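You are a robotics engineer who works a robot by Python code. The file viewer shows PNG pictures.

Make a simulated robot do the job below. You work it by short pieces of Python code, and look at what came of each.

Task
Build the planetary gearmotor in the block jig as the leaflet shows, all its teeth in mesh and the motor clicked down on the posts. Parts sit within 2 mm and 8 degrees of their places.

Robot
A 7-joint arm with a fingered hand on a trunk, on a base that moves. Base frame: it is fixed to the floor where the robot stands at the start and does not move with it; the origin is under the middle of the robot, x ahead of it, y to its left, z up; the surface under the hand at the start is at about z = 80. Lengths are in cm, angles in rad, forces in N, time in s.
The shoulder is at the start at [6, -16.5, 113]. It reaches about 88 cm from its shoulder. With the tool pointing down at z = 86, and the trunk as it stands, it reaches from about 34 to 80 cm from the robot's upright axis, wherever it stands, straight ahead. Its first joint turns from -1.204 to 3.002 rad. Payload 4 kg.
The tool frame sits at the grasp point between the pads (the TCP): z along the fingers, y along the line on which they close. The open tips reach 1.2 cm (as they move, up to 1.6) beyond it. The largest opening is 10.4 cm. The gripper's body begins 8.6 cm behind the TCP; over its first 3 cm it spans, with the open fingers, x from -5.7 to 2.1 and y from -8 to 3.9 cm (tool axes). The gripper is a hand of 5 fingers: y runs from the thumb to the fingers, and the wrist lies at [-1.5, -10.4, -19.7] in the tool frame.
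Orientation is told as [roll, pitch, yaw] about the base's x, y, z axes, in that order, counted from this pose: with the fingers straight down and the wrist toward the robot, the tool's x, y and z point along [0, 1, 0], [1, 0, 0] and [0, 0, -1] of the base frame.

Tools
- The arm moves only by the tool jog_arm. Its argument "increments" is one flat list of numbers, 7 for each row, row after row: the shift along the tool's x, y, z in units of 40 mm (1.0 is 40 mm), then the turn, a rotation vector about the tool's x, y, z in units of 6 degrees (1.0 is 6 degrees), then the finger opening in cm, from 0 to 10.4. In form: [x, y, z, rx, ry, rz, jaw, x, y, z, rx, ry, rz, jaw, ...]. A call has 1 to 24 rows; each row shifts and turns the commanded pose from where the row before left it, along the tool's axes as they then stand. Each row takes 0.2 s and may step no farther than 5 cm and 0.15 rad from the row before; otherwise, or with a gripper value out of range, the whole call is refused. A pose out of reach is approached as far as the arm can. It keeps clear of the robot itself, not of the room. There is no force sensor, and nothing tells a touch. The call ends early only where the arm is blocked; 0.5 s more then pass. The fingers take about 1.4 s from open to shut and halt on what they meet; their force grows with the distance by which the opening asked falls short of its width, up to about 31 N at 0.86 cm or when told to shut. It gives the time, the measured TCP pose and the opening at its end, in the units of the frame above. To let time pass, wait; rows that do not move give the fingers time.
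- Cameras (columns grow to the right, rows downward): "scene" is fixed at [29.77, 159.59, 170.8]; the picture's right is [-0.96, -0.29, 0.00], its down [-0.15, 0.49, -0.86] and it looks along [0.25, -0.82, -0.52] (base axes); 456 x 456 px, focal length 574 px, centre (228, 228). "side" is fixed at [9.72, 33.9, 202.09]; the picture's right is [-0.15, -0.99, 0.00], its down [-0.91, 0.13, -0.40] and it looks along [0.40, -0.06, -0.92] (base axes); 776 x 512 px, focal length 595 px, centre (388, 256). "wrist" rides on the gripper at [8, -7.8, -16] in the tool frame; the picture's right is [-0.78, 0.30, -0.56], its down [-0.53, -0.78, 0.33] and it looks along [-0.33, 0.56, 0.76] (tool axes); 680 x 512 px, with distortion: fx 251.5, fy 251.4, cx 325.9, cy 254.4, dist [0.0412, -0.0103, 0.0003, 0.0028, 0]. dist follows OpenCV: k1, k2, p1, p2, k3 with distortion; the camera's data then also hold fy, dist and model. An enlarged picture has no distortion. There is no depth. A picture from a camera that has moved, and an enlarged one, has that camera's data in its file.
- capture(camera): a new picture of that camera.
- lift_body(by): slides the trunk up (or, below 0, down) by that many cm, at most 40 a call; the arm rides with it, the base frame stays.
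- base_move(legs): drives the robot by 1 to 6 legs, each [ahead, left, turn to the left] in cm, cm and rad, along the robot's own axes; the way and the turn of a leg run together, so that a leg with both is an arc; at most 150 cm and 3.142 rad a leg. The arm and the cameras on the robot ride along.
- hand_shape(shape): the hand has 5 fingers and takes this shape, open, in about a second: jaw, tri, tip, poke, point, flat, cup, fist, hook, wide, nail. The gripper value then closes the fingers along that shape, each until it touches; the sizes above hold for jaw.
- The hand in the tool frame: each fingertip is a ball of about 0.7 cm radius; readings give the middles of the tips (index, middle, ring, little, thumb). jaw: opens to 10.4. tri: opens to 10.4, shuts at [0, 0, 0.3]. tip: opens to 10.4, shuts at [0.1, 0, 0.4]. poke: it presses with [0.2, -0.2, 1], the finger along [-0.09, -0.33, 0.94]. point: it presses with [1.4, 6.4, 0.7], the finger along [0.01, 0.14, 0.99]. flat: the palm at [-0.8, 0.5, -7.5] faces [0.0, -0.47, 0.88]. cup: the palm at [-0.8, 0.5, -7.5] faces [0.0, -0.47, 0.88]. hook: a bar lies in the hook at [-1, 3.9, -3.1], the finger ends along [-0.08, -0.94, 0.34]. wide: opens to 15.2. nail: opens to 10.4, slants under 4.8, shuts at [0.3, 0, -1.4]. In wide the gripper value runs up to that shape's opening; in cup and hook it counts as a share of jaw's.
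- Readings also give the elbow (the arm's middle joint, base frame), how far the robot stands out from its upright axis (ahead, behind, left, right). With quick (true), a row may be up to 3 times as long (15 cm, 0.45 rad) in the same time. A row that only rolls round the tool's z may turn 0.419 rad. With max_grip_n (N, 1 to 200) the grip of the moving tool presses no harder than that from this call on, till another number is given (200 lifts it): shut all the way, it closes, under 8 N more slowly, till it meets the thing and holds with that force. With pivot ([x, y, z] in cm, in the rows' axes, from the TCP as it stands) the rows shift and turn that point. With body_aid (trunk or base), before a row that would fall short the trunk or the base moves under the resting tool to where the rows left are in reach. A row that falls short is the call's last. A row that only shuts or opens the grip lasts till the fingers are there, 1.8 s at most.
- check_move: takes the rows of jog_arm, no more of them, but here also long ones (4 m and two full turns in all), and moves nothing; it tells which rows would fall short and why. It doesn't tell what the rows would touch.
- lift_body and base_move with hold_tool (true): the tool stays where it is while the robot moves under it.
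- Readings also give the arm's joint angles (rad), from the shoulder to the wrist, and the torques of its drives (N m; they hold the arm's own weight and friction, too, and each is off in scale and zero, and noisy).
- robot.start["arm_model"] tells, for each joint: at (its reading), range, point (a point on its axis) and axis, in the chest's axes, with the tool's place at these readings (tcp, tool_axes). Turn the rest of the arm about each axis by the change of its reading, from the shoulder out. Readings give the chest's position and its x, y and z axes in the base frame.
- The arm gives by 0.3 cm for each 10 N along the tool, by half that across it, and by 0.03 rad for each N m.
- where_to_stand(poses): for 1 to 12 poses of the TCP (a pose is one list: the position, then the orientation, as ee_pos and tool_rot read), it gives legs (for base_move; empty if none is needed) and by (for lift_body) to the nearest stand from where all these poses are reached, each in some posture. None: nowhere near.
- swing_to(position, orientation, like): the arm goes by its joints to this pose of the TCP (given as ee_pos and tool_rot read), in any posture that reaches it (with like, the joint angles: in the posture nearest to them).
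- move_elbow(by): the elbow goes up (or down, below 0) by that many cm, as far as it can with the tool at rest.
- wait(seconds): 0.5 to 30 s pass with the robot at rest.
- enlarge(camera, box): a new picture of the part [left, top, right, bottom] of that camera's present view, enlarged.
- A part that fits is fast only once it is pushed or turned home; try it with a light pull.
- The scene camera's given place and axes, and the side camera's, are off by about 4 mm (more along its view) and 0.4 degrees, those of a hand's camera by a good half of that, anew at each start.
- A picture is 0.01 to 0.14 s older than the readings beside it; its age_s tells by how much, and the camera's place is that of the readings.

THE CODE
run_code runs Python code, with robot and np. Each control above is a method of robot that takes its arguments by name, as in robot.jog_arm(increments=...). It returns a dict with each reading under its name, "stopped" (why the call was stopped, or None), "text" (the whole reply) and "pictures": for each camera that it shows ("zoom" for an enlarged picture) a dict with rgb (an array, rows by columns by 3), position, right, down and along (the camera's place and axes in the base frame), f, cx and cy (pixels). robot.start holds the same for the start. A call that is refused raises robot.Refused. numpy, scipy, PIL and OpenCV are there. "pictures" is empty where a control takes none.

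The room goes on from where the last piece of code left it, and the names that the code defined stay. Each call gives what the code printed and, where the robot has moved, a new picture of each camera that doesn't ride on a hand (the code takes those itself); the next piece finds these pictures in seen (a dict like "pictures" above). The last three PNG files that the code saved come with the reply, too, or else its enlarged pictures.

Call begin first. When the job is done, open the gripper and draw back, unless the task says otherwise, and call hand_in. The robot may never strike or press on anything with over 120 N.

Request:
begin()

```text
The code runs in /workdir/runs/start0.
time_s: 0.0
ee_pos: [42.52, 15.2, 108.85]
tool_rot: [0.003, 0.002, 0.002]
width: 10.36
shape: jaw
fingertips: [[0.58, 5.77, 0.29], [-1.07, 5.92, 0.37], [-2.82, 5.93, -0.09], [-4.32, 5.68, -1.96], [-0.02, -5.89, 0.21]]
joint angles: [1.709, 0.024, -1.201, 1.855, 1.134, -2.014, 1.634]
joint torques: [14.58, 0.45, 6.51, -2.71, -0.72, 0.01, -0.06]
elbow: [39.53, -15.43, 118.43]
trunk travel left (down, up): [-62.5, 28.5]
robot x, y, heading: [0.21, 0.21, -0.005]
stands out: [50.1, 24.0, 24.0, 24.0]
chest position: [0.4, -0.04, 113.06]
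chest axes: [[1.0, 0.0, -0.0026], [0.0, 1.0, 0.0006], [0.0026, -0.0006, 1.0]]
at 0 s; pictures: scene, side
```

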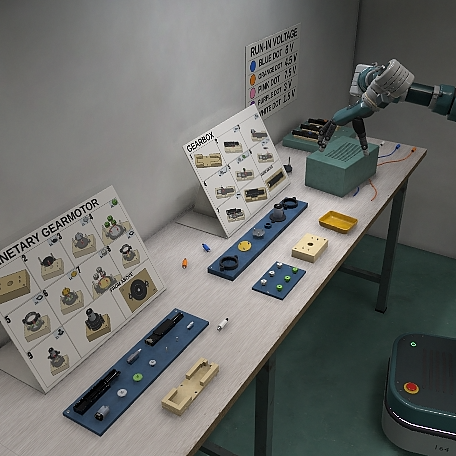

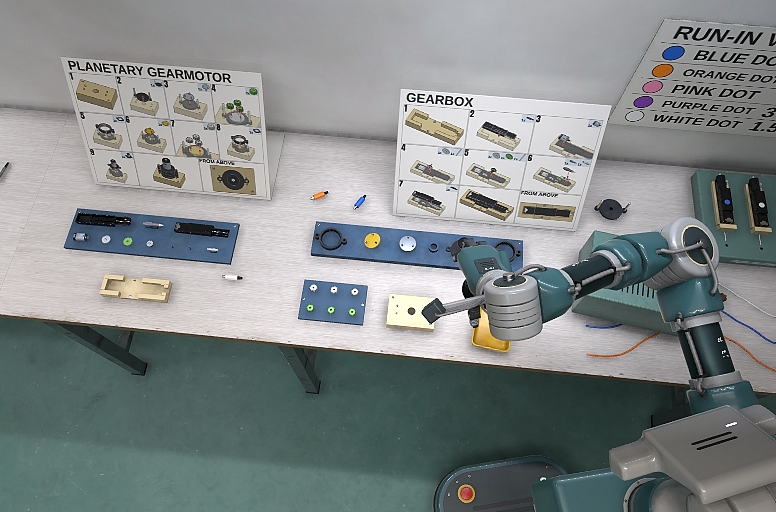

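```python
from PIL import Image
import cv2
print(robot.start.keys())
print(robot.start['arm_model'])
def sv(r,name,key=None):
    p=r['pictures']
    k=key or list(p.keys())[0]
    Image.fromarray(np.asarray(p[k]['rgb']).astype(np.uint8)).save(name)
    return p[k]
a=sv(robot.enlarge(camera='side',box=[55,50,285,205]),'a.png')
print({k:v for k,v in a.items() if k!='rgb'},a['rgb'].shape)
b=sv(robot.enlarge(camera='side',box=[290,205,530,360]),'b.png')
c=sv(robot.capture(camera='wrist'),'c.png')
print({k:v for k,v in c.items() if k!='rgb'},c['rgb'].shape)
```

```text
dict_keys(['stopped', 'text', 'time_s', 'ee_pos', 'tool_rot', 'width', 'shape', 'fingertips', 'joint angles', 'joint torques', 'elbow', 'trunk travel left (down, up)', 'robot x, y, heading', 'stands out', 'chest position', 'chest axes', 'pictures', 'arm_model'])
{'at': [1.70885, 0.02461, -1.20131, 1.85581, 1.13394, -2.01376, 1.63415], 'range': [[-1.15192, 2.96706], [-0.40143, 2.56563], [-2.56563, 2.56563], [0.03491, 2.51327], [-2.86234, 2.86234], [-2.00713, 2.00713], [-3.00197, 3.00197]], 'point': [[5.71, -9.44, 0.01], [5.71, -16.44, 0.02], [15.8, -16.69, 1.45], [39.3, -15.41, 5.5], [38.06, -5.7, 9.11], [31.43, 13.92, 15.78], [34.75, 13.92, 11.4]], 'axis': [[0.0, -1.0, 0.0006], [0.1403, -0.0006, -0.9901], [0.9898, -0.0246, 0.1402], [-0.1396, -0.3605, 0.9222], [-0.3051, 0.9017, 0.3063], [0.7945, 0.0636, 0.6039], [0.6051, -0.0002, -0.7961]], 'slides': [False, False, False, False, False, False, False], 'tcp': [41.95, 15.42, -3.9], 'tool_axes': [[-0.0001, 1.0, -0.0003], [1.0, 0.0001, 0.0042], [0.0042, -0.0003, -1.0]]}
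{'position': array([  9.72,  33.9 , 202.09]), 'right': array([-0.1472, -0.9891,  0.    ]), 'down': array([-0.9064,  0.1349, -0.4002]), 'along': array([ 0.3959, -0.0589, -0.9164]), 'f': 1966.6, 'cx': 1108.1, 'cy': 680.5, 'age_s': 0.075} (512, 776, 3)
{'position': array([ 34.78,  23.13, 125.01]), 'right': array([ 0.2956, -0.7772,  0.5554]), 'down': array([-0.7779, -0.5333, -0.3323]), 'along': array([ 0.5545, -0.3338, -0.7623]), 'f': 251.5, 'cx': 325.9, 'cy': 254.4, 'fy': 251.4, 'dist': array([ 0.0412, -0.0103,  0.0003,  0.0028,  0.    ]), 'model': 'radial', 'age_s': 0.04} (512, 680, 3)
at 0 s; pictures: a.png, b.png, c.png
```

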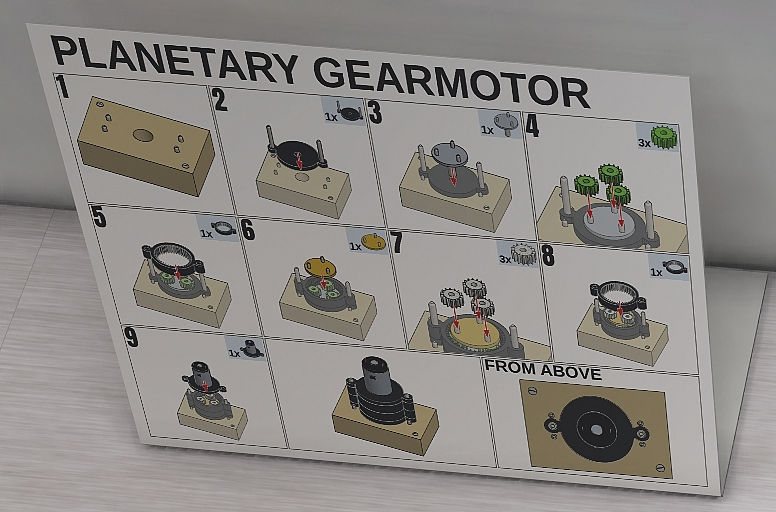

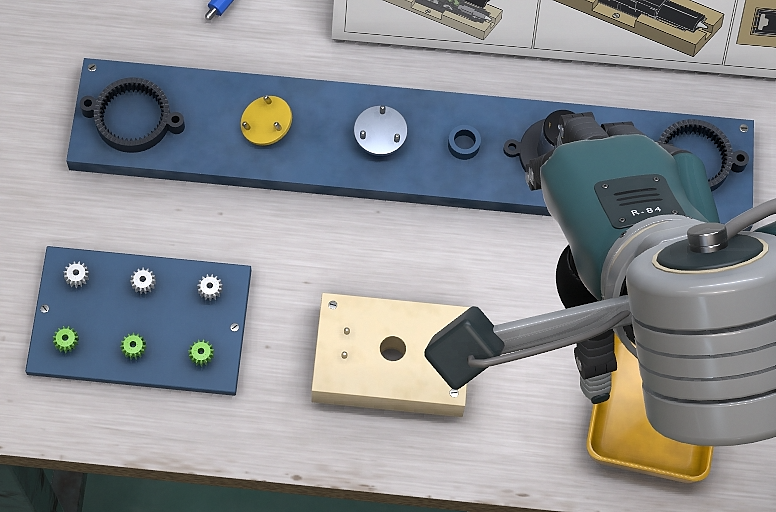

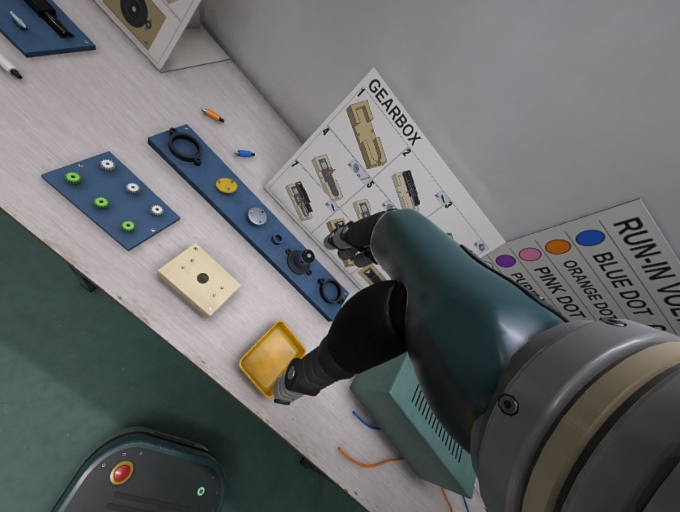

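```python
a=sv(robot.enlarge(camera='side',box=[68,70,168,136]),'a.png')
b=sv(robot.enlarge(camera='side',box=[160,75,270,155]),'b.png')
c=sv(robot.enlarge(camera='side',box=[80,110,190,190]),'c.png')
```

```text
at 0 s; pictures: a.png, b.png, c.png
```

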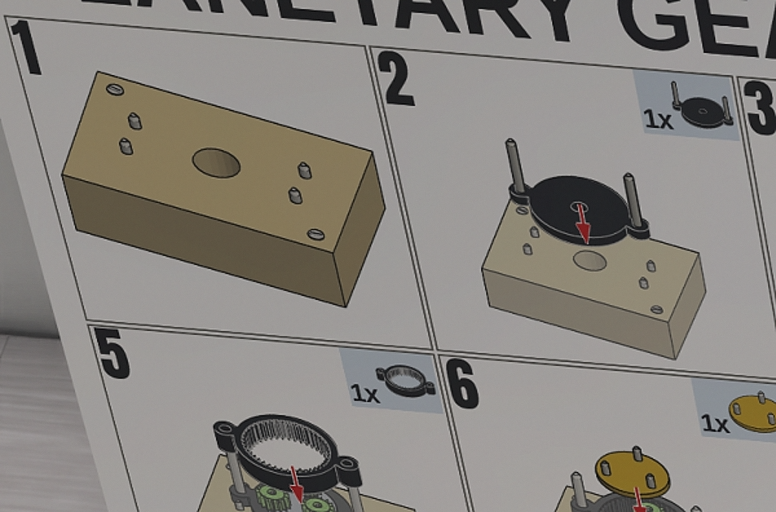

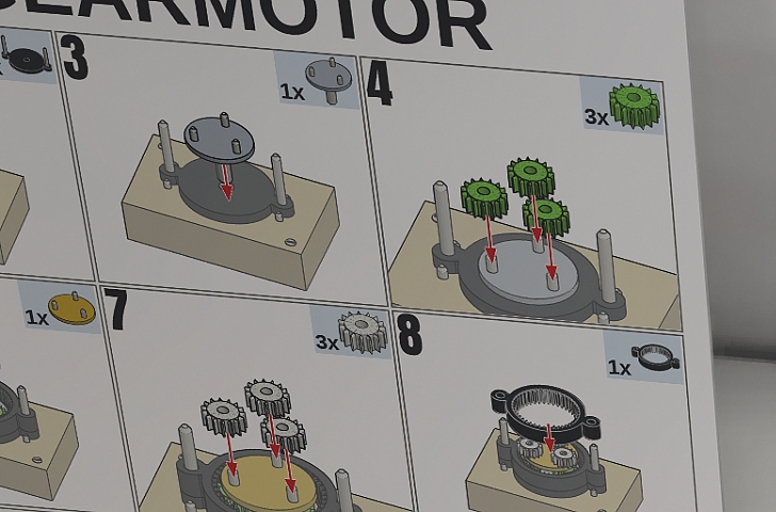

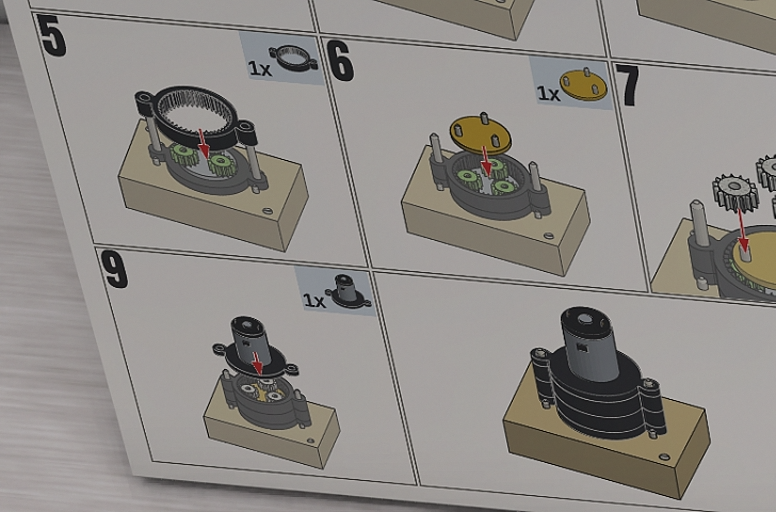

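```python
a=sv(robot.enlarge(camera='side',box=[150,135,270,205]),'a.png')
b=sv(robot.enlarge(camera='side',box=[560,175,660,241]),'b.png')
c=sv(robot.enlarge(camera='scene',box=[195,150,365,320]),'c.png')
```

```text
at 0 s; pictures: a.png, b.png, c.png
```

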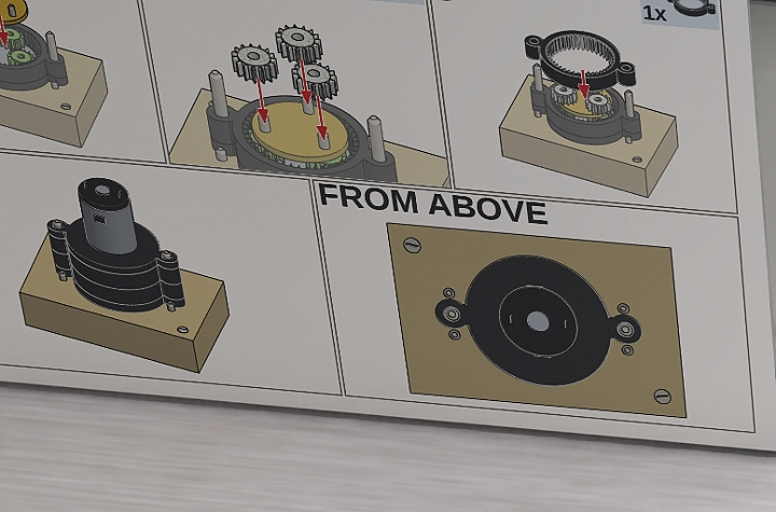

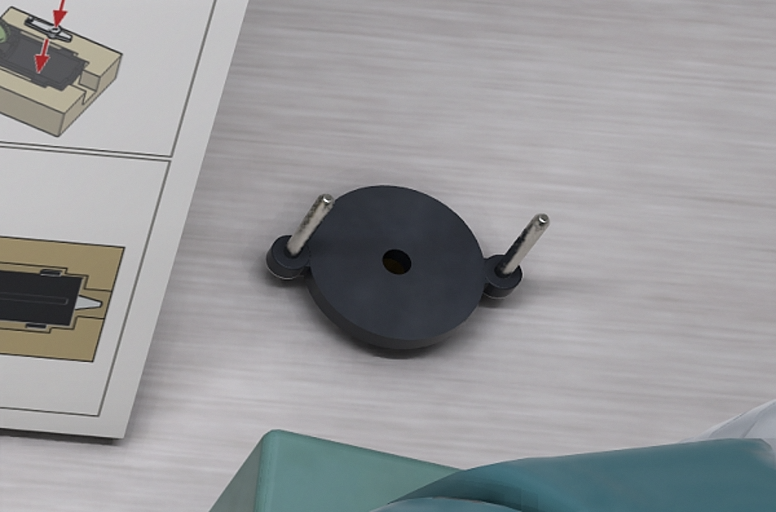

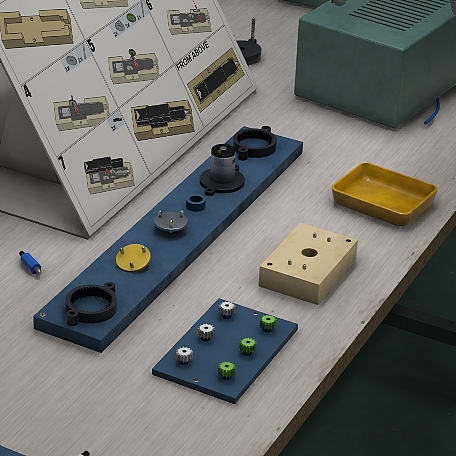

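```python
from scipy.spatial.transform import Rotation as Rot
import time, json, pickle
np.set_printoptions(precision=3,suppress=True,linewidth=160)
R0=np.array([[0,1,0],[1,0,0],[0,0,-1.]]).T
def rpy2R(rpy): return Rot.from_euler('xyz',rpy).as_matrix()@R0
def R2rpy(R): return Rot.from_matrix(R@R0.T).as_euler('xyz')
def camR(c):
    M=np.array([c['right'],c['down'],c['along']],float)
    U,S,Vt=np.linalg.svd(M); return U@Vt
def ray(c,u,v):
    if c.get('dist') is not None:
        K=np.array([[c['f'],0,c['cx']],[0,c.get('fy',c['f']),c['cy']],[0,0,1.]])
        x,y=cv2.undistortPoints(np.array([[[u,v]]],float),K,np.array(c['dist'],float))[0,0]
    else: x,y=(u-c['cx'])/c['f'],(v-c['cy'])/c['f']
    d=camR(c).T@np.array([x,y,1.]); return np.array(c['position'],float),d/np.linalg.norm(d)
def onz(c,u,v,z):
    o,d=ray(c,u,v); return o+d*(z-o[2])/d[2]
def proj(c,P):
    P=np.atleast_2d(np.array(P,float)); q=(P-c['position'])@camR(c).T
    if c.get('dist') is not None:
        K=np.array([[c['f'],0,c['cx']],[0,c.get('fy',c['f']),c['cy']],[0,0,1.]])
        return cv2.projectPoints(q,np.zeros(3),np.zeros(3),K,np.array(c['dist'],float))[0][:,0]
    return np.c_[q[:,0]/q[:,2]*c['f']+c['cx'],q[:,1]/q[:,2]*c['f']+c['cy']]
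def tri(rays):
    A=np.zeros((3,3));b=np.zeros(3)
    for o,d in rays:
        M=np.eye(3)-np.outer(d,d);A+=M;b+=M@o
    p=np.linalg.solve(A,b)
    return p,[float(np.linalg.norm(np.cross(p-o,d))) for o,d in rays]
sb=robot.enlarge(camera='side',box=[290,205,530,360])['pictures']['zoom']
sc=c
pts={'jighole':((393,348),(310,252)),'gw1':((76,272),(184,352)),'gw3':((210,286),(227,307)),'gg1':((65,337),(226,367)),'gg3':((201,351),(268,320)),
'yellow':((266,120),(133,257)),'silver':((380,130),(171,221)),'seat':((464,140),(196,200)),'ringL':((132,111),(91,299)),'screw':((92,68),(43,315)),'screwg':((44,309),(196,380))}
for k,(p,q) in pts.items():
    print(k,tri([ray(sb,*p),ray(sc,*q)]))
print('base',onz(b,397,262,81))
S=robot.start['pictures']['side']
for nm,uv in dict(leafBL=(392,214),leafBR=(578,232),box1=(594,231),edge1=(300,347),edge2=(600,377)).items(): print(nm,onz(S,*uv,80))
```

```text
jighole (array([47.382, 23.324, 83.852]), [0.3212405950185775, 0.32124059501856567])
gw1 (array([55.968, 43.056, 82.995]), [0.27650078535356604, 0.27650078535356776])
gw3 (array([53.691, 34.442, 82.969]), [0.2876716065806427, 0.2876716065806354])
gg1 (array([51.598, 44.207, 82.984]), [0.26577150885903195, 0.2657715088590428])
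gg3 (array([49.312, 35.581, 83.046]), [0.2821983012229824, 0.28219830122299244])
yellow (array([64.865, 29.167, 83.53 ]), [0.24603805411411128, 0.2460380541141128])
silver (array([62.746, 21.676, 83.942]), [0.2961345781977198, 0.2961345781977307])
seat (array([61.296, 16.159, 83.681]), [0.2953989118476567, 0.2953989118476427])
ringL (array([66.76 , 38.089, 83.722]), [0.26866877818094825, 0.26866877818094526])
screw (array([71.021, 40.511, 82.534]), [0.2698339999964267, 0.269833999996415])
screwg (array([54.152, 45.492, 81.822]), [0.2659145082957197, 0.26591450829569535])
base [ 66.197 -26.376  81.   ]
leafBL [72.793 23.581 80.   ]
leafBR [ 61.991 -17.638  80.   ]
box1 [ 61.7   -21.315  80.   ]
edge1 [44.574 47.379 80.   ]
edge2 [ 29.202 -13.054  80.   ]
at 0 s; pictures: 011_zoom.png
```

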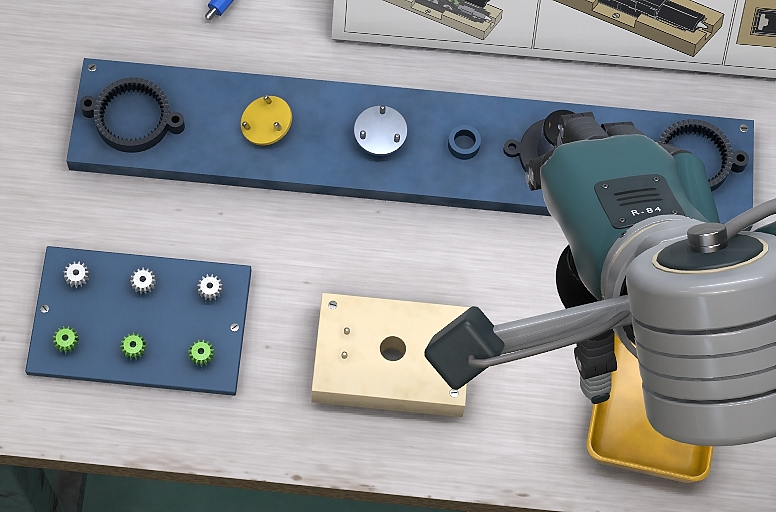

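```python
ST={'r':robot.start,'jaw':10.4}
def upd(r):
    if 'ee_pos' in r: ST['r']=r
    if r.get('stopped'): print('STOPPED:',r['stopped'])
    return r
def pose():
    r=ST['r']; return np.array(r['ee_pos'],float),rpy2R(r['tool_rot'])
def show(r=None):
    r=r or ST['r']
    print('t',r['time_s'],'pos',r['ee_pos'],'rot',r['tool_rot'],'w',r['width'],'\n tips',r['fingertips'],'\n q',r['joint angles'],'tq',r['joint torques'],'elb',r['elbow'])
def grip(j,n=1,**kw):
    ST['jaw']=j
    return upd(robot.jog_arm(increments=[0,0,0,0,0,0,j]*n,**kw))
for sh in ['tri','tip','nail']:
    r=upd(robot.hand_shape(shape=sh)); print(sh); show()
    for j in [4.5,3,1.6]:
        r=grip(j); print(j,r['width'],r['fingertips'],r['ee_pos'])
print(r['text'])
print(r.keys(), r['pictures'].keys())
a=sv(robot.enlarge(camera='wrist',box=[230,180,450,345]),'a.png')
```

```text
tri
t 0.9 pos [42.51, 15.2, 108.83] rot [0.004, 0.002, 0.002] w 10.18 
 tips [[0.93, 5.77, 0.31], [-0.87, 5.91, 0.39], [-2.5, -0.73, -5.28], [-3.67, -0.87, -5.44], [-0.02, -5.89, 0.21]] 
 q [1.709, 0.024, -1.201, 1.855, 1.134, -2.014, 1.635] tq [14.63, 0.68, 6.21, -3.21, -0.69, 0.01, -0.06] elb [39.53, -15.43, 118.43]
4.5 4.5 [[0.88, 2.88, 0.4], [-0.91, 2.86, 0.36], [-2.54, -0.68, -5.45], [-3.69, -0.83, -6.16], [-0.01, -2.98, 0.28]] [42.35, 15.33, 108.93]
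3 2.82 [[0.71, 1.96, 0.39], [-0.89, 1.99, 0.33], [-2.52, -0.64, -5.61], [-3.55, -0.72, -6.17], [0.0, -1.91, 0.26]] [42.36, 15.32, 108.93]
1.6 1.42 [[0.84, 1.33, 0.32], [-0.87, 1.26, 0.3], [-2.52, -0.64, -5.61], [-3.73, -0.78, -6.32], [0.02, -0.99, 0.22]] [42.36, 15.32, 108.93]
tip
t 6.7 pos [42.36, 15.32, 108.94] rot [0.004, 0.002, 0.002] w 9.57 
 tips [[0.24, 5.59, 0.33], [-0.89, -0.28, -4.4], [-2.52, -0.64, -5.61], [-3.72, -0.79, -6.24], [-0.07, -5.83, 0.21]] 
 q [1.71, 0.021, -1.199, 1.855, 1.136, -2.016, 1.637] tq [14.74, 0.81, 6.45, -2.87, -0.67, 0.04, -0.06] elb [39.34, -15.45, 118.24]
4.5 4.46 [[-0.02, 2.95, 0.36], [-0.78, -0.28, -4.72], [-2.52, -0.64, -5.61], [-3.72, -0.79, -6.24], [0.01, -2.97, 0.24]] [42.36, 15.32, 108.93]
3 2.85 [[0.15, 1.89, 0.36], [-0.93, -0.33, -4.66], [-2.52, -0.64, -5.61], [-3.72, -0.79, -6.24], [0.02, -2.04, 0.31]] [42.36, 15.32, 108.93]
1.6 1.53 [[0.15, 1.26, 0.32], [-0.93, -0.33, -4.66], [-2.52, -0.64, -5.61], [-3.64, -0.82, -6.15], [-0.05, -1.25, 0.2]] [42.36, 15.32, 108.94]
nail
t 11.9 pos [42.36, 15.32, 108.94] rot [0.004, 0.002, 0.002] w 9.81 
 tips [[0.04, 5.65, 0.31], [-0.91, -0.21, -4.7], [-2.47, -0.69, -5.53], [-3.64, -0.82, -6.15], [-0.02, -5.72, 0.24]] 
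 q [1.71, 0.021, -1.199, 1.855, 1.136, -2.016, 1.637] tq [14.37, 1.03, 6.36, -2.69, -0.63, -0.01, -0.01] elb [39.34, -15.45, 118.24]
4.5 4.08 [[0.19, 2.64, -1.43], [-0.9, -0.26, -4.75], [-2.5, -0.74, -5.57], [-3.73, -0.83, -6.21], [0.12, -2.83, -1.49]] [42.36, 15.32, 108.93]
3 3.11 [[0.22, 2.16, -1.37], [-0.93, -0.41, -4.72], [-2.54, -0.66, -5.58], [-3.57, -0.82, -6.24], [0.18, -2.22, -1.47]] [42.36, 15.32, 108.94]
1.6 1.55 [[0.32, 1.21, -1.44], [-0.94, -0.43, -4.81], [-2.47, -0.78, -5.66], [-3.55, -0.76, -6.3], [0.28, -1.53, -1.64]] [42.36, 15.32, 108.93]
time_s: 16.0
ee_pos: [42.36, 15.32, 108.93]
tool_rot: [0.004, 0.002, 0.002]
width: 1.55
shape: nail
fingertips: [[0.32, 1.21, -1.44], [-0.94, -0.43, -4.81], [-2.47, -0.78, -5.66], [-3.55, -0.76, -6.3], [0.28, -1.53, -1.64]]
joint angles: [1.71, 0.021, -1.199, 1.855, 1.136, -2.016, 1.637]
joint torques: [14.57, 0.62, 6.27, -2.9, -0.64, 0.06, 0.0]
elbow: [39.34, -15.45, 118.24]
joints allow a turn about the tool's z of: [1.92, -3.665]
trunk travel left (down, up): [-62.5, 28.5]
robot x, y, heading: [0.21, 0.21, -0.005]
stands out: [48.1, 24.0, 24.0, 24.0]
chest position: [0.4, -0.04, 113.06]
chest axes: [[1.0, 0.0, -0.0026], [0.0, 1.0, 0.0006], [0.0026, -0.0006, 1.0]]
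dict_keys(['stopped', 'text', 'time_s', 'ee_pos', 'tool_rot', 'width', 'shape', 'fingertips', 'joint angles', 'joint torques', 'elbow', "joints allow a turn about the tool's z of", 'trunk travel left (down, up)', 'robot x, y, heading', 'stands out', 'chest position', 'chest axes', 'pictures']) dict_keys([])
at 16 s; pictures: scene, side, a.png
```

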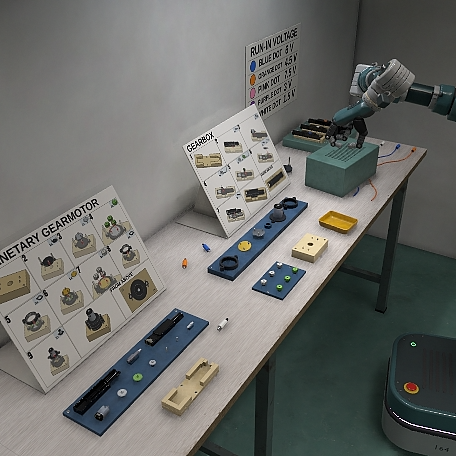

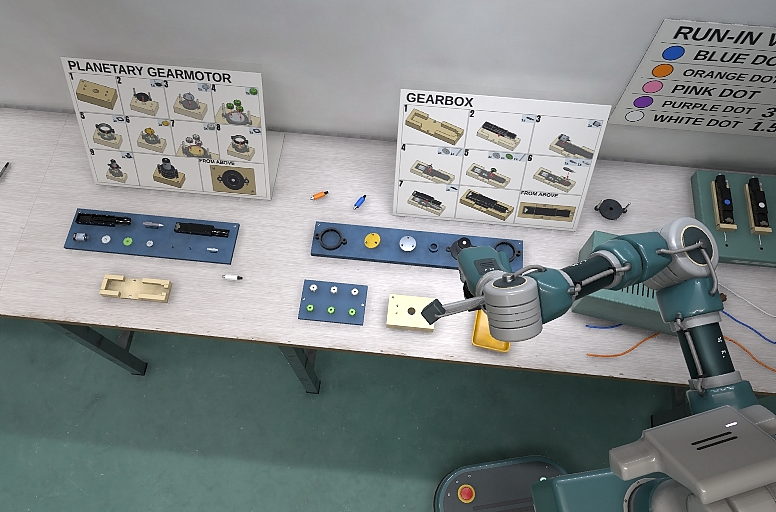

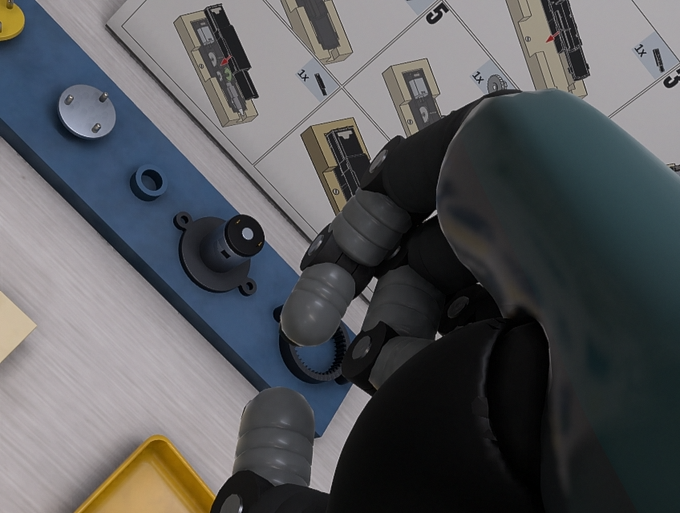

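```python
r=upd(robot.hand_shape(shape='tri'));ST['jaw']=10.4
def rows_to(p0,Ra,p1,Rb,jaw,step=3.0,astep=0.12,n=None):
    d=np.array(p1,float)-p0; rv=Rot.from_matrix(Ra.T@Rb).as_rotvec()
    n=n or max(1,int(np.ceil(max(np.linalg.norm(d)/step,np.linalg.norm(rv)/astep)-1e-9)))
    rows=[];R=Ra.copy();dR=Rot.from_rotvec(rv/n).as_matrix()
    for i in range(n):
        rows.append(list(R.T@d/n/4.0)+list(rv/n/np.radians(6))+[jaw]); R=R@dR
    return rows
def flat(rows): return [float(x) for r in rows for x in r]
def Ry_(yaw,roll=0,pitch=0): return rpy2R([roll,pitch,yaw])
poses=[[47.4,23.3,85,0,0,-0.26],[47.4,23.3,95,0,0,-0.26],[56,43,83,0,0,-0.26],[66.8,38,84,0,0,-0.26],[66.2,-26.4,82,0,0,-0.26],[66.2,-26.4,98,0,0,-0.26]]
print(robot.where_to_stand(poses=poses)['text'])
r=upd(robot.base_move(legs=[[1,21,0]]));show();print(r['text'])
```

```text
legs: [[15.0, 22.5, 0.0]]
by: 0.0
t 19.3 pos [43.4, 36.14, 108.86] rot [0.004, 0.002, 0.004] w 9.66 
 tips [[0.9, 5.76, 0.31], [-0.94, 5.92, 0.41], [-2.49, -0.66, -5.5], [-3.55, -0.8, -6.24], [0.0, -6.03, 0.21]] 
 q [1.709, 0.021, -1.201, 1.855, 1.134, -2.016, 1.637] tq [14.86, 0.57, 6.67, -2.96, -0.71, -0.02, 0.02] elb [40.69, 5.22, 118.57]
time_s: 19.3
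ee_pos: [43.4, 36.14, 108.86]
tool_rot: [0.004, 0.002, 0.004]
width: 9.66
shape: tri
fingertips: [[0.9, 5.76, 0.31], [-0.94, 5.92, 0.41], [-2.49, -0.66, -5.5], [-3.55, -0.8, -6.24], [0.0, -6.03, 0.21]]
joint angles: [1.709, 0.021, -1.201, 1.855, 1.134, -2.016, 1.637]
joint torques: [14.86, 0.57, 6.67, -2.96, -0.71, -0.02, 0.02]
elbow: [40.69, 5.22, 118.57]
trunk travel left (down, up): [-62.5, 28.5]
robot x, y, heading: [0.82, 20.87, -0.002]
stands out: [50.0, 24.0, 24.0, 24.0]
chest position: [1.17, 20.77, 113.06]
chest axes: [[1.0, 0.001, -0.0026], [-0.001, 1.0, 0.0003], [0.0026, -0.0003, 1.0]]
at 19 s; pictures: scene, side
```

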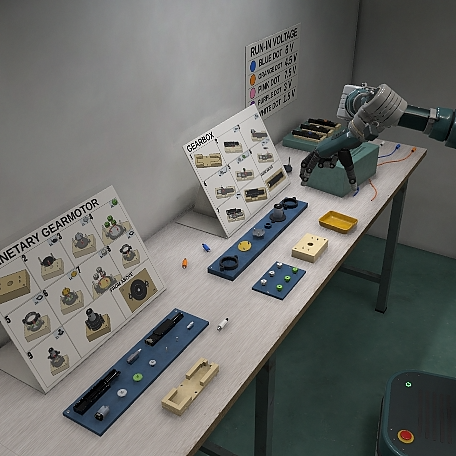

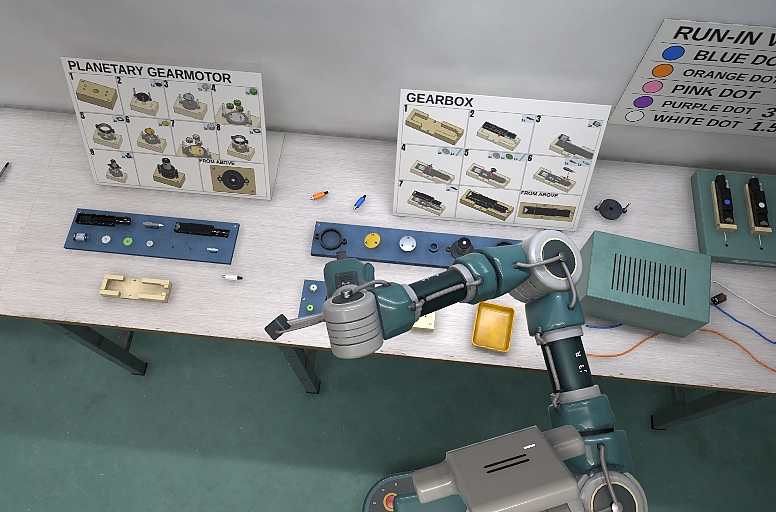

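```python
AM=robot.start['arm_model']
q0=np.array(AM['at']);rng=np.array(AM['range']);PT=np.array(AM['point']);AX=np.array(AM['axis']);AX/=np.linalg.norm(AX,axis=1)[:,None]
def fk(q,chest=None,lift=0):
    r=chest or ST['r']; C=np.array(r['chest axes']).T; cp=np.array(r['chest position'])+[0,0,lift]
    R=np.eye(3);t=np.zeros(3);pts=[]
    for i in range(7):
        pts.append(C@(R@PT[i]+t)+cp)
        Ri=Rot.from_rotvec(AX[i]*(q[i]-q0[i])).as_matrix(); t=t+R@(PT[i]-Ri@PT[i]); R=R@Ri
    return C@(R@np.array(AM['tcp'])+t)+cp, C@R@np.array(AM['tool_axes']).T, np.array(pts)
p,R,_=fk(ST['r']['joint angles']);print(p,R2rpy(R))
from scipy.optimize import least_squares
def ik(p,R,qi=None,lift=0,w=0.02):
    qi=np.array(qi if qi is not None else ST['r']['joint angles']); mid=rng.mean(1);half=(rng[:,1]-rng[:,0])/2
    def f(q):
        pp,RR,_=fk(q,lift=lift); return np.r_[pp-p,20*Rot.from_matrix(R.T@RR).as_rotvec(),w*(q-qi),w*3*((q-mid)/half)**3]
    s=least_squares(f,np.clip(qi,rng[:,0]+1e-3,rng[:,1]-1e-3),bounds=(rng[:,0],rng[:,1]))
    return s.x,np.linalg.norm(s.fun[:6])
for lift in [0,8]:
  print('lift',lift)
  for P in [[47.4,23.3,85],[47.4,23.3,95],[56,43,83],[66.8,38,84],[66.2,-26.4,82],[66.2,-26.4,98],[57,0,84]]:
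    for yaw in [-0.8,-0.26,0.3,1.3]:
        q,e=ik(np.array(P),Ry_(yaw),lift=lift); print(P,yaw,q.round(2),round(e,2),fk(q,lift=lift)[2][3].round(0))
```

```text
[ 43.007  36.323 109.059] [-0.    -0.002  0.   ]
lift 0
[47.4, 23.3, 85] -0.8 [ 1.7   0.18 -1.95  1.89  1.2  -1.72  2.53] 0.0 [ 40.  -0. 117.]
[47.4, 23.3, 85] -0.26 [ 1.54  0.39 -1.81  2.07  0.83 -1.63  2.01] 0.0 [ 39.  -7. 112.]
[47.4, 23.3, 85] 0.3 [ 1.31  0.6  -1.58  2.14  0.69 -1.37  1.31] 0.0 [ 35. -13. 106.]
[47.4, 23.3, 85] 1.3 [ 1.09  0.68 -1.24  1.93  1.33 -1.07 -0.15] 0.0 [ 32. -16. 101.]
[47.4, 23.3, 95] -0.8 [ 2.    0.19 -1.94  1.93  1.47 -1.67  2.46] 0.0 [ 38.  -0. 126.]
[47.4, 23.3, 95] -0.26 [ 1.86  0.39 -1.8   2.1   1.14 -1.59  1.99] 0.0 [ 38.  -7. 122.]
[47.4, 23.3, 95] 0.3 [ 1.62  0.6  -1.56  2.18  1.   -1.4   1.33] 0.0 [ 36. -13. 114.]
[47.4, 23.3, 95] 1.3 [ 1.28  0.67 -1.17  1.96  1.49 -1.21 -0.08] 0.0 [ 34. -15. 106.]
[56, 43, 83] -0.8 [ 1.32 -0.4  -1.57  0.86  0.76 -1.8   2.03] 0.03 [ 36.  19. 106.]
[56, 43, 83] -0.26 [ 1.37 -0.2  -1.65  1.21  0.76 -1.56  1.73] 0.0 [ 39.  13. 106.]
[56, 43, 83] 0.3 [ 1.31 -0.02 -1.56  1.39  0.71 -1.28  1.22] 0.0 [ 40.   7. 104.]
[56, 43, 83] 1.3 [ 1.21  0.05 -1.33  1.22  1.29 -1.   -0.22] 0.0 [ 39.   5. 101.]
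[66.8, 38, 84] -0.8 [ 1.39 -0.4  -1.57  0.51  0.79 -1.54  1.76] 0.76 [ 37.  19. 108.]
[66.8, 38, 84] -0.26 [ 1.37 -0.17 -1.54  0.9   0.73 -1.37  1.42] 0.0 [ 39.  12. 106.]
[66.8, 38, 84] 0.3 [ 1.33 -0.01 -1.46  1.06  0.82 -1.1   0.88] 0.0 [ 40.   7. 105.]
[66.8, 38, 84] 1.3 [ 1.28 -0.08 -1.17  0.67  1.47 -1.08 -0.72] 0.0 [ 39.   9. 104.]
[66.2, -26.4, 82] -0.8 [ 1.18  0.98 -1.28  1.15  0.81 -1.11  1.12] 0.0 [ 26. -23. 106.]
[66.2, -26.4, 82] -0.26 [ 1.09  1.04 -1.14  1.11  1.13 -0.86  0.38] 0.0 [ 24. -24. 105.]
[66.2, -26.4, 82] 0.3 [ 0.99  0.91 -0.73  0.83  1.45 -1.04 -0.63] 0.0 [ 26. -22. 102.]
[66.2, -26.4, 82] 1.3 [ 1.34  0.66 -0.97  0.12  1.71 -1.49 -1.91] 3.93 [ 34. -15. 108.]
[66.2, -26.4, 98] -0.8 [ 1.53  1.02 -1.35  1.21  0.95 -1.37  0.99] 0.0 [ 26. -24. 113.]
[66.2, -26.4, 98] -0.26 [ 1.41  1.08 -1.16  1.17  1.19 -1.18  0.33] 0.0 [ 24. -25. 111.]
[66.2, -26.4, 98] 0.3 [ 1.35  1.   -0.93  0.9   1.48 -1.27 -0.49] 0.0 [ 27. -23. 110.]
[66.2, -26.4, 98] 1.3 [ 1.62  0.67 -0.99  0.12  1.59 -1.71 -1.77] 3.48 [ 34. -15. 116.]
[57, 0, 84] -0.8 [ 1.4   0.84 -1.63  1.85  0.78 -1.61  1.87] 0.0 [ 31. -20. 109.]
[57, 0, 84] -0.26 [ 1.21  1.   -1.4   1.93  0.72 -1.29  1.3 ] 0.0 [ 26. -23. 106.]
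[57, 0, 84] 0.3 [ 1.11  1.09 -1.27  1.86  1.01 -0.95  0.56] 0.0 [ 23. -25. 106.]
[57, 0, 84] 1.3 [ 0.93  0.9  -0.88  1.46  1.69 -1.28 -0.94] 0.0 [ 26. -21. 101.]
lift 8
[47.4, 23.3, 85] -0.8 [ 1.41  0.2  -1.9   1.8   0.93 -1.78  2.49] 0.0 [ 40.  -1. 115.]
[47.4, 23.3, 85] -0.26 [ 1.23  0.4  -1.74  1.98  0.55 -1.64  1.92] 0.0 [ 37.  -7. 110.]
[47.4, 23.3, 85] 0.3 [ 1.07  0.59 -1.55  2.04  0.47 -1.3   1.26] 0.0 [ 33. -13. 107.]
[47.4, 23.3, 85] 1.3 [ 0.96  0.66 -1.3   1.84  1.23 -0.94 -0.24] 0.0 [ 30. -15. 105.]
[47.4, 23.3, 95] -0.8 [ 1.76  0.18 -1.95  1.91  1.26 -1.71  2.53] 0.0 [ 40.   0. 127.]
[47.4, 23.3, 95] -0.26 [ 1.61  0.39 -1.82  2.09  0.9  -1.62  2.02] 0.0 [ 39.  -7. 122.]
[47.4, 23.3, 95] 0.3 [ 1.38  0.6  -1.58  2.16  0.75 -1.38  1.32] 0.0 [ 36. -13. 115.]
[47.4, 23.3, 95] 1.3 [ 1.13  0.68 -1.23  1.94  1.36 -1.1  -0.14] 0.0 [ 32. -16. 110.]
[56, 43, 83] -0.8 [ 1.15 -0.4  -1.57  0.79  0.6  -1.68  2.03] 0.73 [ 35.  19. 109.]
[56, 43, 83] -0.26 [ 1.15 -0.22 -1.6   1.09  0.53 -1.49  1.68] 0.0 [ 37.  14. 108.]
[56, 43, 83] 0.3 [ 1.13 -0.05 -1.56  1.28  0.54 -1.18  1.19] 0.0 [ 37.   8. 107.]
[56, 43, 83] 1.3 [ 1.08  0.01 -1.35  1.1   1.24 -0.9  -0.33] 0.0 [ 37.   6. 105.]
[66.8, 38, 84] -0.8 [ 1.24 -0.4  -1.57  0.46  0.67 -1.41  1.8 ] 1.69 [ 36.  19. 111.]
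[66.8, 38, 84] -0.26 [ 1.21 -0.23 -1.52  0.74  0.59 -1.25  1.41] 0.0 [ 38.  14. 110.]
[66.8, 38, 84] 0.3 [ 1.19 -0.05 -1.47  0.93  0.71 -0.97  0.87] 0.0 [ 38.   8. 109.]
[66.8, 38, 84] 1.3 [ 1.19 -0.17 -1.13  0.43  1.47 -0.98 -0.93] 0.0 [ 38.  12. 109.]
[66.2, -26.4, 82] -0.8 [ 1.05  0.89 -1.26  1.01  0.75 -0.97  1.16] 0.0 [ 27. -21. 110.]
[66.2, -26.4, 82] -0.26 [ 0.97  0.96 -1.14  0.97  1.12 -0.71  0.35] 0.0 [ 25. -22. 110.]
[66.2, -26.4, 82] 0.3 [ 0.91  0.79 -0.64  0.63  1.43 -0.95 -0.81] 0.0 [ 27. -19. 107.]
[66.2, -26.4, 82] 1.3 [ 1.21  0.64 -1.13  0.12  1.93 -1.35 -1.98] 5.08 [ 34. -15. 112.]
[66.2, -26.4, 98] -0.8 [ 1.35  1.02 -1.31  1.21  0.88 -1.25  1.06] 0.0 [ 26. -24. 117.]
[66.2, -26.4, 98] -0.26 [ 1.24  1.09 -1.14  1.18  1.16 -1.02  0.37] 0.0 [ 24. -25. 116.]
[66.2, -26.4, 98] 0.3 [ 1.15  0.98 -0.83  0.91  1.47 -1.15 -0.54] 0.0 [ 26. -23. 114.]
[66.2, -26.4, 98] 1.3 [ 1.47  0.67 -0.88  0.12  1.55 -1.62 -1.84] 3.4 [ 35. -15. 120.]
[57, 0, 84] -0.8 [ 1.14  0.8  -1.53  1.76  0.6  -1.54  1.86] 0.0 [ 30. -19. 111.]
[57, 0, 84] -0.26 [ 1.01  0.94 -1.38  1.83  0.55 -1.18  1.33] 0.0 [ 25. -22. 110.]
[57, 0, 84] 0.3 [ 0.98  1.04 -1.32  1.77  0.87 -0.8   0.61] 0.0 [ 23. -24. 111.]
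[57, 0, 84] 1.3 [ 0.79  0.83 -0.83  1.36  1.62 -1.21 -1.06] 0.0 [ 25. -20. 105.]
at 19 s; pictures: none, as the robot has not moved
```

```python
YAW=-0.26
def go(p,R=None,jaw=None,step=3.0,astep=0.12,n=None,**kw):
    p0,Ra=pose()
    if R is None: R=Ra
    if jaw is None: jaw=ST['jaw']
    ST['jaw']=jaw
    rows=rows_to(p0,Ra,p,R,jaw,step,astep,n)
    for i in range(0,len(rows),24):
        r=upd(robot.jog_arm(increments=flat(rows[i:i+24]),**kw))
        if r.get('stopped'): break
    p1,R1=pose()
    return p1-np.array(p),Rot.from_matrix(R1@R.T).as_rotvec()
def wcap(): return robot.capture(camera='wrist')['pictures']['wrist']
def zoom(cam,box): return robot.enlarge(camera=cam,box=[float(x) for x in box])['pictures']['zoom']
def save(c,name):
    Image.fromarray(np.asarray(c['rgb'] if isinstance(c,dict) else c).astype(np.uint8)).save(name)
print(go([47.4,23.3,100],Ry_(YAW),jaw=6));show()
print(go([47.4,23.3,92],Ry_(YAW)));show()
w=wcap();save(w,'a.png')
print({k:v for k,v in w.items() if k!='rgb'})
p,R=pose();print(R.T@(w['position']-p),(camR(w)@R))
```

```text
(array([-0.07, -0.18,  0.04]), array([-0.005, -0.002, -0.005]))
t 23.2 pos [47.33, 23.12, 100.04] rot [-0.004, -0.003, -0.265] w 5.89 
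 tips [[0.95, 3.69, 0.42], [-0.94, 3.72, 0.33], [-2.49, -0.66, -5.5], [-3.64, -0.83, -6.15], [0.01, -3.85, 0.34]] 
 q [1.881, 0.403, -1.648, 2.093, 1.234, -1.709, 1.916] tq [14.48, 0.07, 6.35, -3.56, -0.66, -0.29, -0.05] elb [37.52, -7.18, 122.31]
(array([ 0.03,  0.4 , -0.03]), array([ 0.005, -0.001,  0.005]))
t 24.2 pos [47.43, 23.7, 91.97] rot [0.005, 0.0, -0.255] w 5.89 
 tips [[0.95, 3.69, 0.42], [-0.94, 3.72, 0.33], [-2.49, -0.66, -5.5], [-3.64, -0.83, -6.15], [0.01, -3.85, 0.34]] 
 q [1.74, 0.377, -1.775, 2.11, 1.042, -1.639, 2.011] tq [15.39, 0.18, 6.5, -2.1, -0.62, -0.33, 0.03] elb [38.83, -6.39, 117.98]
{'position': array([ 41.78,  33.22, 108.03]), 'right': array([ 0.09 , -0.827,  0.555]), 'down': array([-0.887, -0.32 , -0.333]), 'along': array([ 0.453, -0.462, -0.762]), 'f': 251.5, 'cx': 325.9, 'cy': 254.4, 'fy': 251.4, 'dist': array([ 0.041, -0.01 ,  0.   ,  0.003,  0.   ]), 'model': 'radial', 'age_s': 0.03}
[  7.867  -7.869 -16.021] [[-0.775  0.295 -0.559]
 [-0.535 -0.778  0.33 ]
 [-0.337  0.555  0.761]]
at 24 s; pictures: scene, side, a.png
```

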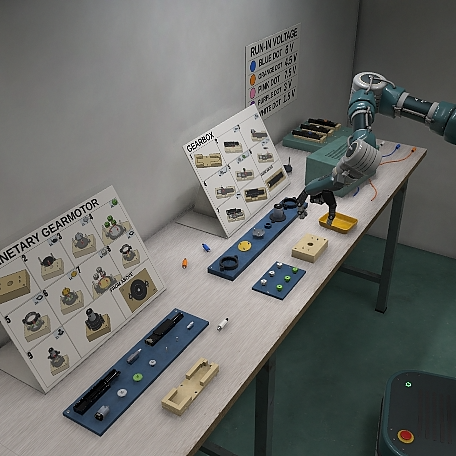

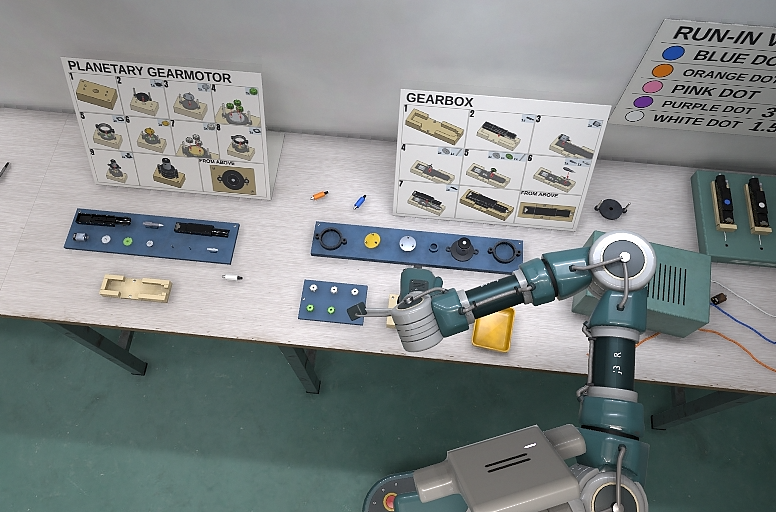

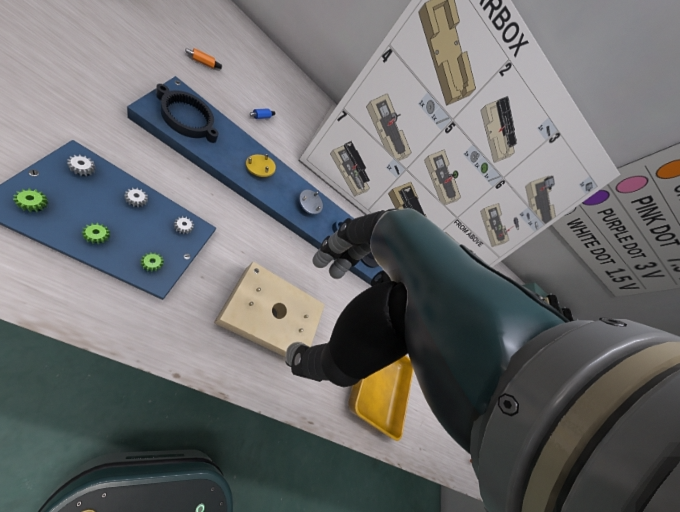

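```python
CM={'p':np.array([47.47,23.48,91.96]),'R':Rot.from_rotvec([0.005,0.002,0.005]).as_matrix()@Ry_(YAW)}
def cmd(p,R=None,jaw=None,step=3.0,astep=0.12,n=None,**kw):
    if R is None: R=CM['R']
    if jaw is None: jaw=ST['jaw']
    ST['jaw']=jaw
    rows=rows_to(CM['p'],CM['R'],p,R,jaw,step,astep,n)
    ok=True
    for i in range(0,len(rows),24):
        r=upd(robot.jog_arm(increments=flat(rows[i:i+24]),**kw))
        if r.get('stopped'): ok=False;break
    if ok: CM['p']=np.array(p,float);CM['R']=R.copy()
    else: CM['p'],CM['R']=pose(); print(r['text'])
    return ok
def err(p=None,R=None):
    p1,R1=pose(); p=CM['p'] if p is None else p; R=CM['R'] if R is None else R
    return p1-np.array(p),Rot.from_matrix(R1@R.T).as_rotvec()
J0=np.array([47.38,23.32,83.6])
def zat(cam,P,hw,c=None):
    if c is None: c=robot.capture(camera=cam)['pictures'][cam]
    u,v=proj(c,P)[0]; H,W=c['rgb'].shape[:2]; hh=hw*H/W
    return zoom(cam,[u-hw,v-hh,u+hw,v+hh])
def holecen(z):
    g=cv2.cvtColor(z['rgb'].astype(np.uint8),cv2.COLOR_RGB2GRAY)
    u,v=proj(z,J0)[0]
    m=(g<0.62*np.median(g[int(v)-80:int(v)+80,int(u)-80:int(u)+80])).astype(np.uint8)
    n,l,s,c=cv2.connectedComponentsWithStats(m)
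    k=min([i for i in range(1,n) if s[i,4]>500],key=lambda i:np.hypot(c[i,0]-u,c[i,1]-v))
    return c[k]
for d in [[0,0,0],[0.1,0,0],[0.1,0,0],[0.1,0,0],[-0.1,0,0],[-0.1,0,0],[-0.1,0,0],[0,0.1,0],[0,0.1,0],[0,0.1,0],[0,-0.1,0],[0,-0.1,0],[0,-0.1,0],[0,0,0.1],[0,0,0.1],[0,0,-0.1],[0,0,-0.1]]:
    cmd(CM['p']+d); z=zat('wrist',J0,60); u,v=holecen(z)
    print(d,ST['r']['time_s'],ST['r']['ee_pos'],*err(),onz(z,u,v,J0[2]),pose()[1].T@(z['position']-pose()[0]))
save(z,'a.png')
```

```text
[0, 0, 0] 24.5 [47.42, 23.66, 92.01] [-0.05  0.18  0.05] [-0.    -0.003 -0.   ] [47.967 23.344 83.6  ] [  7.865  -7.878 -16.021]
[0.1, 0, 0] 24.8 [47.42, 23.66, 92.02] [-0.15  0.18  0.06] [-0.    -0.003 -0.   ] [47.968 23.339 83.6  ] [  7.865  -7.878 -16.021]
[0.1, 0, 0] 25.5 [47.59, 23.65, 91.99] [-0.08  0.17  0.03] [-0.    -0.003 -0.   ] [48.044 23.243 83.6  ] [  7.767  -7.78  -16.211]
[0.1, 0, 0] 25.9 [47.71, 23.6, 92.0] [-0.06  0.12  0.04] [-0.    -0.003 -0.   ] [47.972 23.218 83.6  ] [  7.786  -7.785 -16.101]
[-0.1, 0, 0] 26.2 [47.7, 23.59, 92.0] [0.03 0.11 0.04] [ 0.    -0.001 -0.   ] [47.961 23.208 83.6  ] [  7.786  -7.818 -16.096]
[-0.1, 0, 0] 26.6 [47.59, 23.54, 92.03] [0.02 0.06 0.07] [-0.    -0.003 -0.   ] [47.978 23.234 83.6  ] [  7.805  -7.832 -16.171]
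[-0.1, 0, 0] 27.1 [47.27, 23.43, 92.05] [-0.2  -0.05  0.09] [-0.    -0.003 -0.   ] [47.979 23.203 83.6  ] [  7.887  -7.636 -16.211]
[0, 0.1, 0] 27.8 [47.47, 23.61, 92.07] [0.   0.03 0.11] [-0.    -0.003 -0.   ] [47.879 23.266 83.6  ] [  7.773  -7.875 -16.051]
[0, 0.1, 0] 28.3 [47.43, 23.65, 91.93] [-0.04 -0.03 -0.03] [-0.    -0.003 -0.   ] [47.945 23.168 83.6  ] [  7.811  -7.73  -16.201]
[0, 0.1, 0] 28.9 [47.4, 23.87, 91.98] [-0.07  0.09  0.02] [-0.    -0.003 -0.   ] [47.898 23.346 83.6  ] [  7.883  -7.852 -16.161]
[0, -0.1, 0] 29.6 [47.47, 23.65, 92.01] [ 0.   -0.03  0.05] [ 0.    -0.001 -0.   ] [47.949 23.196 83.6  ] [  7.869  -7.86  -16.225]
[0, -0.1, 0] 30.2 [47.52, 23.52, 92.06] [ 0.05 -0.06  0.1 ] [-0.    -0.003 -0.   ] [48.079 23.159 83.6  ] [  7.854  -7.803 -16.131]
[0, -0.1, 0] 30.5 [47.51, 23.53, 92.04] [0.04 0.05 0.08] [-0.    -0.003 -0.   ] [48.069 23.163 83.6  ] [  7.854  -7.803 -16.131]
[0, 0, 0.1] 30.8 [47.48, 23.49, 92.03] [ 0.01  0.01 -0.03] [ 0.    -0.001 -0.   ] [48.069 23.15  83.6  ] [  7.856  -7.826 -16.115]
[0, 0, 0.1] 31.2 [47.43, 23.65, 92.1] [-0.04  0.17 -0.06] [ 0.    -0.001 -0.   ] [48.013 23.231 83.6  ] [  7.698  -7.722 -16.186]
[0, 0, -0.1] 31.6 [47.43, 23.63, 92.1] [-0.04  0.15  0.04] [-0.    -0.003 -0.   ] [48.005 23.238 83.6  ] [  7.707  -7.692 -16.192]
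[0, 0, -0.1] 32.0 [47.46, 23.41, 92.01] [-0.01 -0.07  0.05] [-0.    -0.003 -0.   ] [48.028 23.334 83.6  ] [  7.941  -7.743 -16.08 ]
at 32 s; pictures: scene, side, a.png
```

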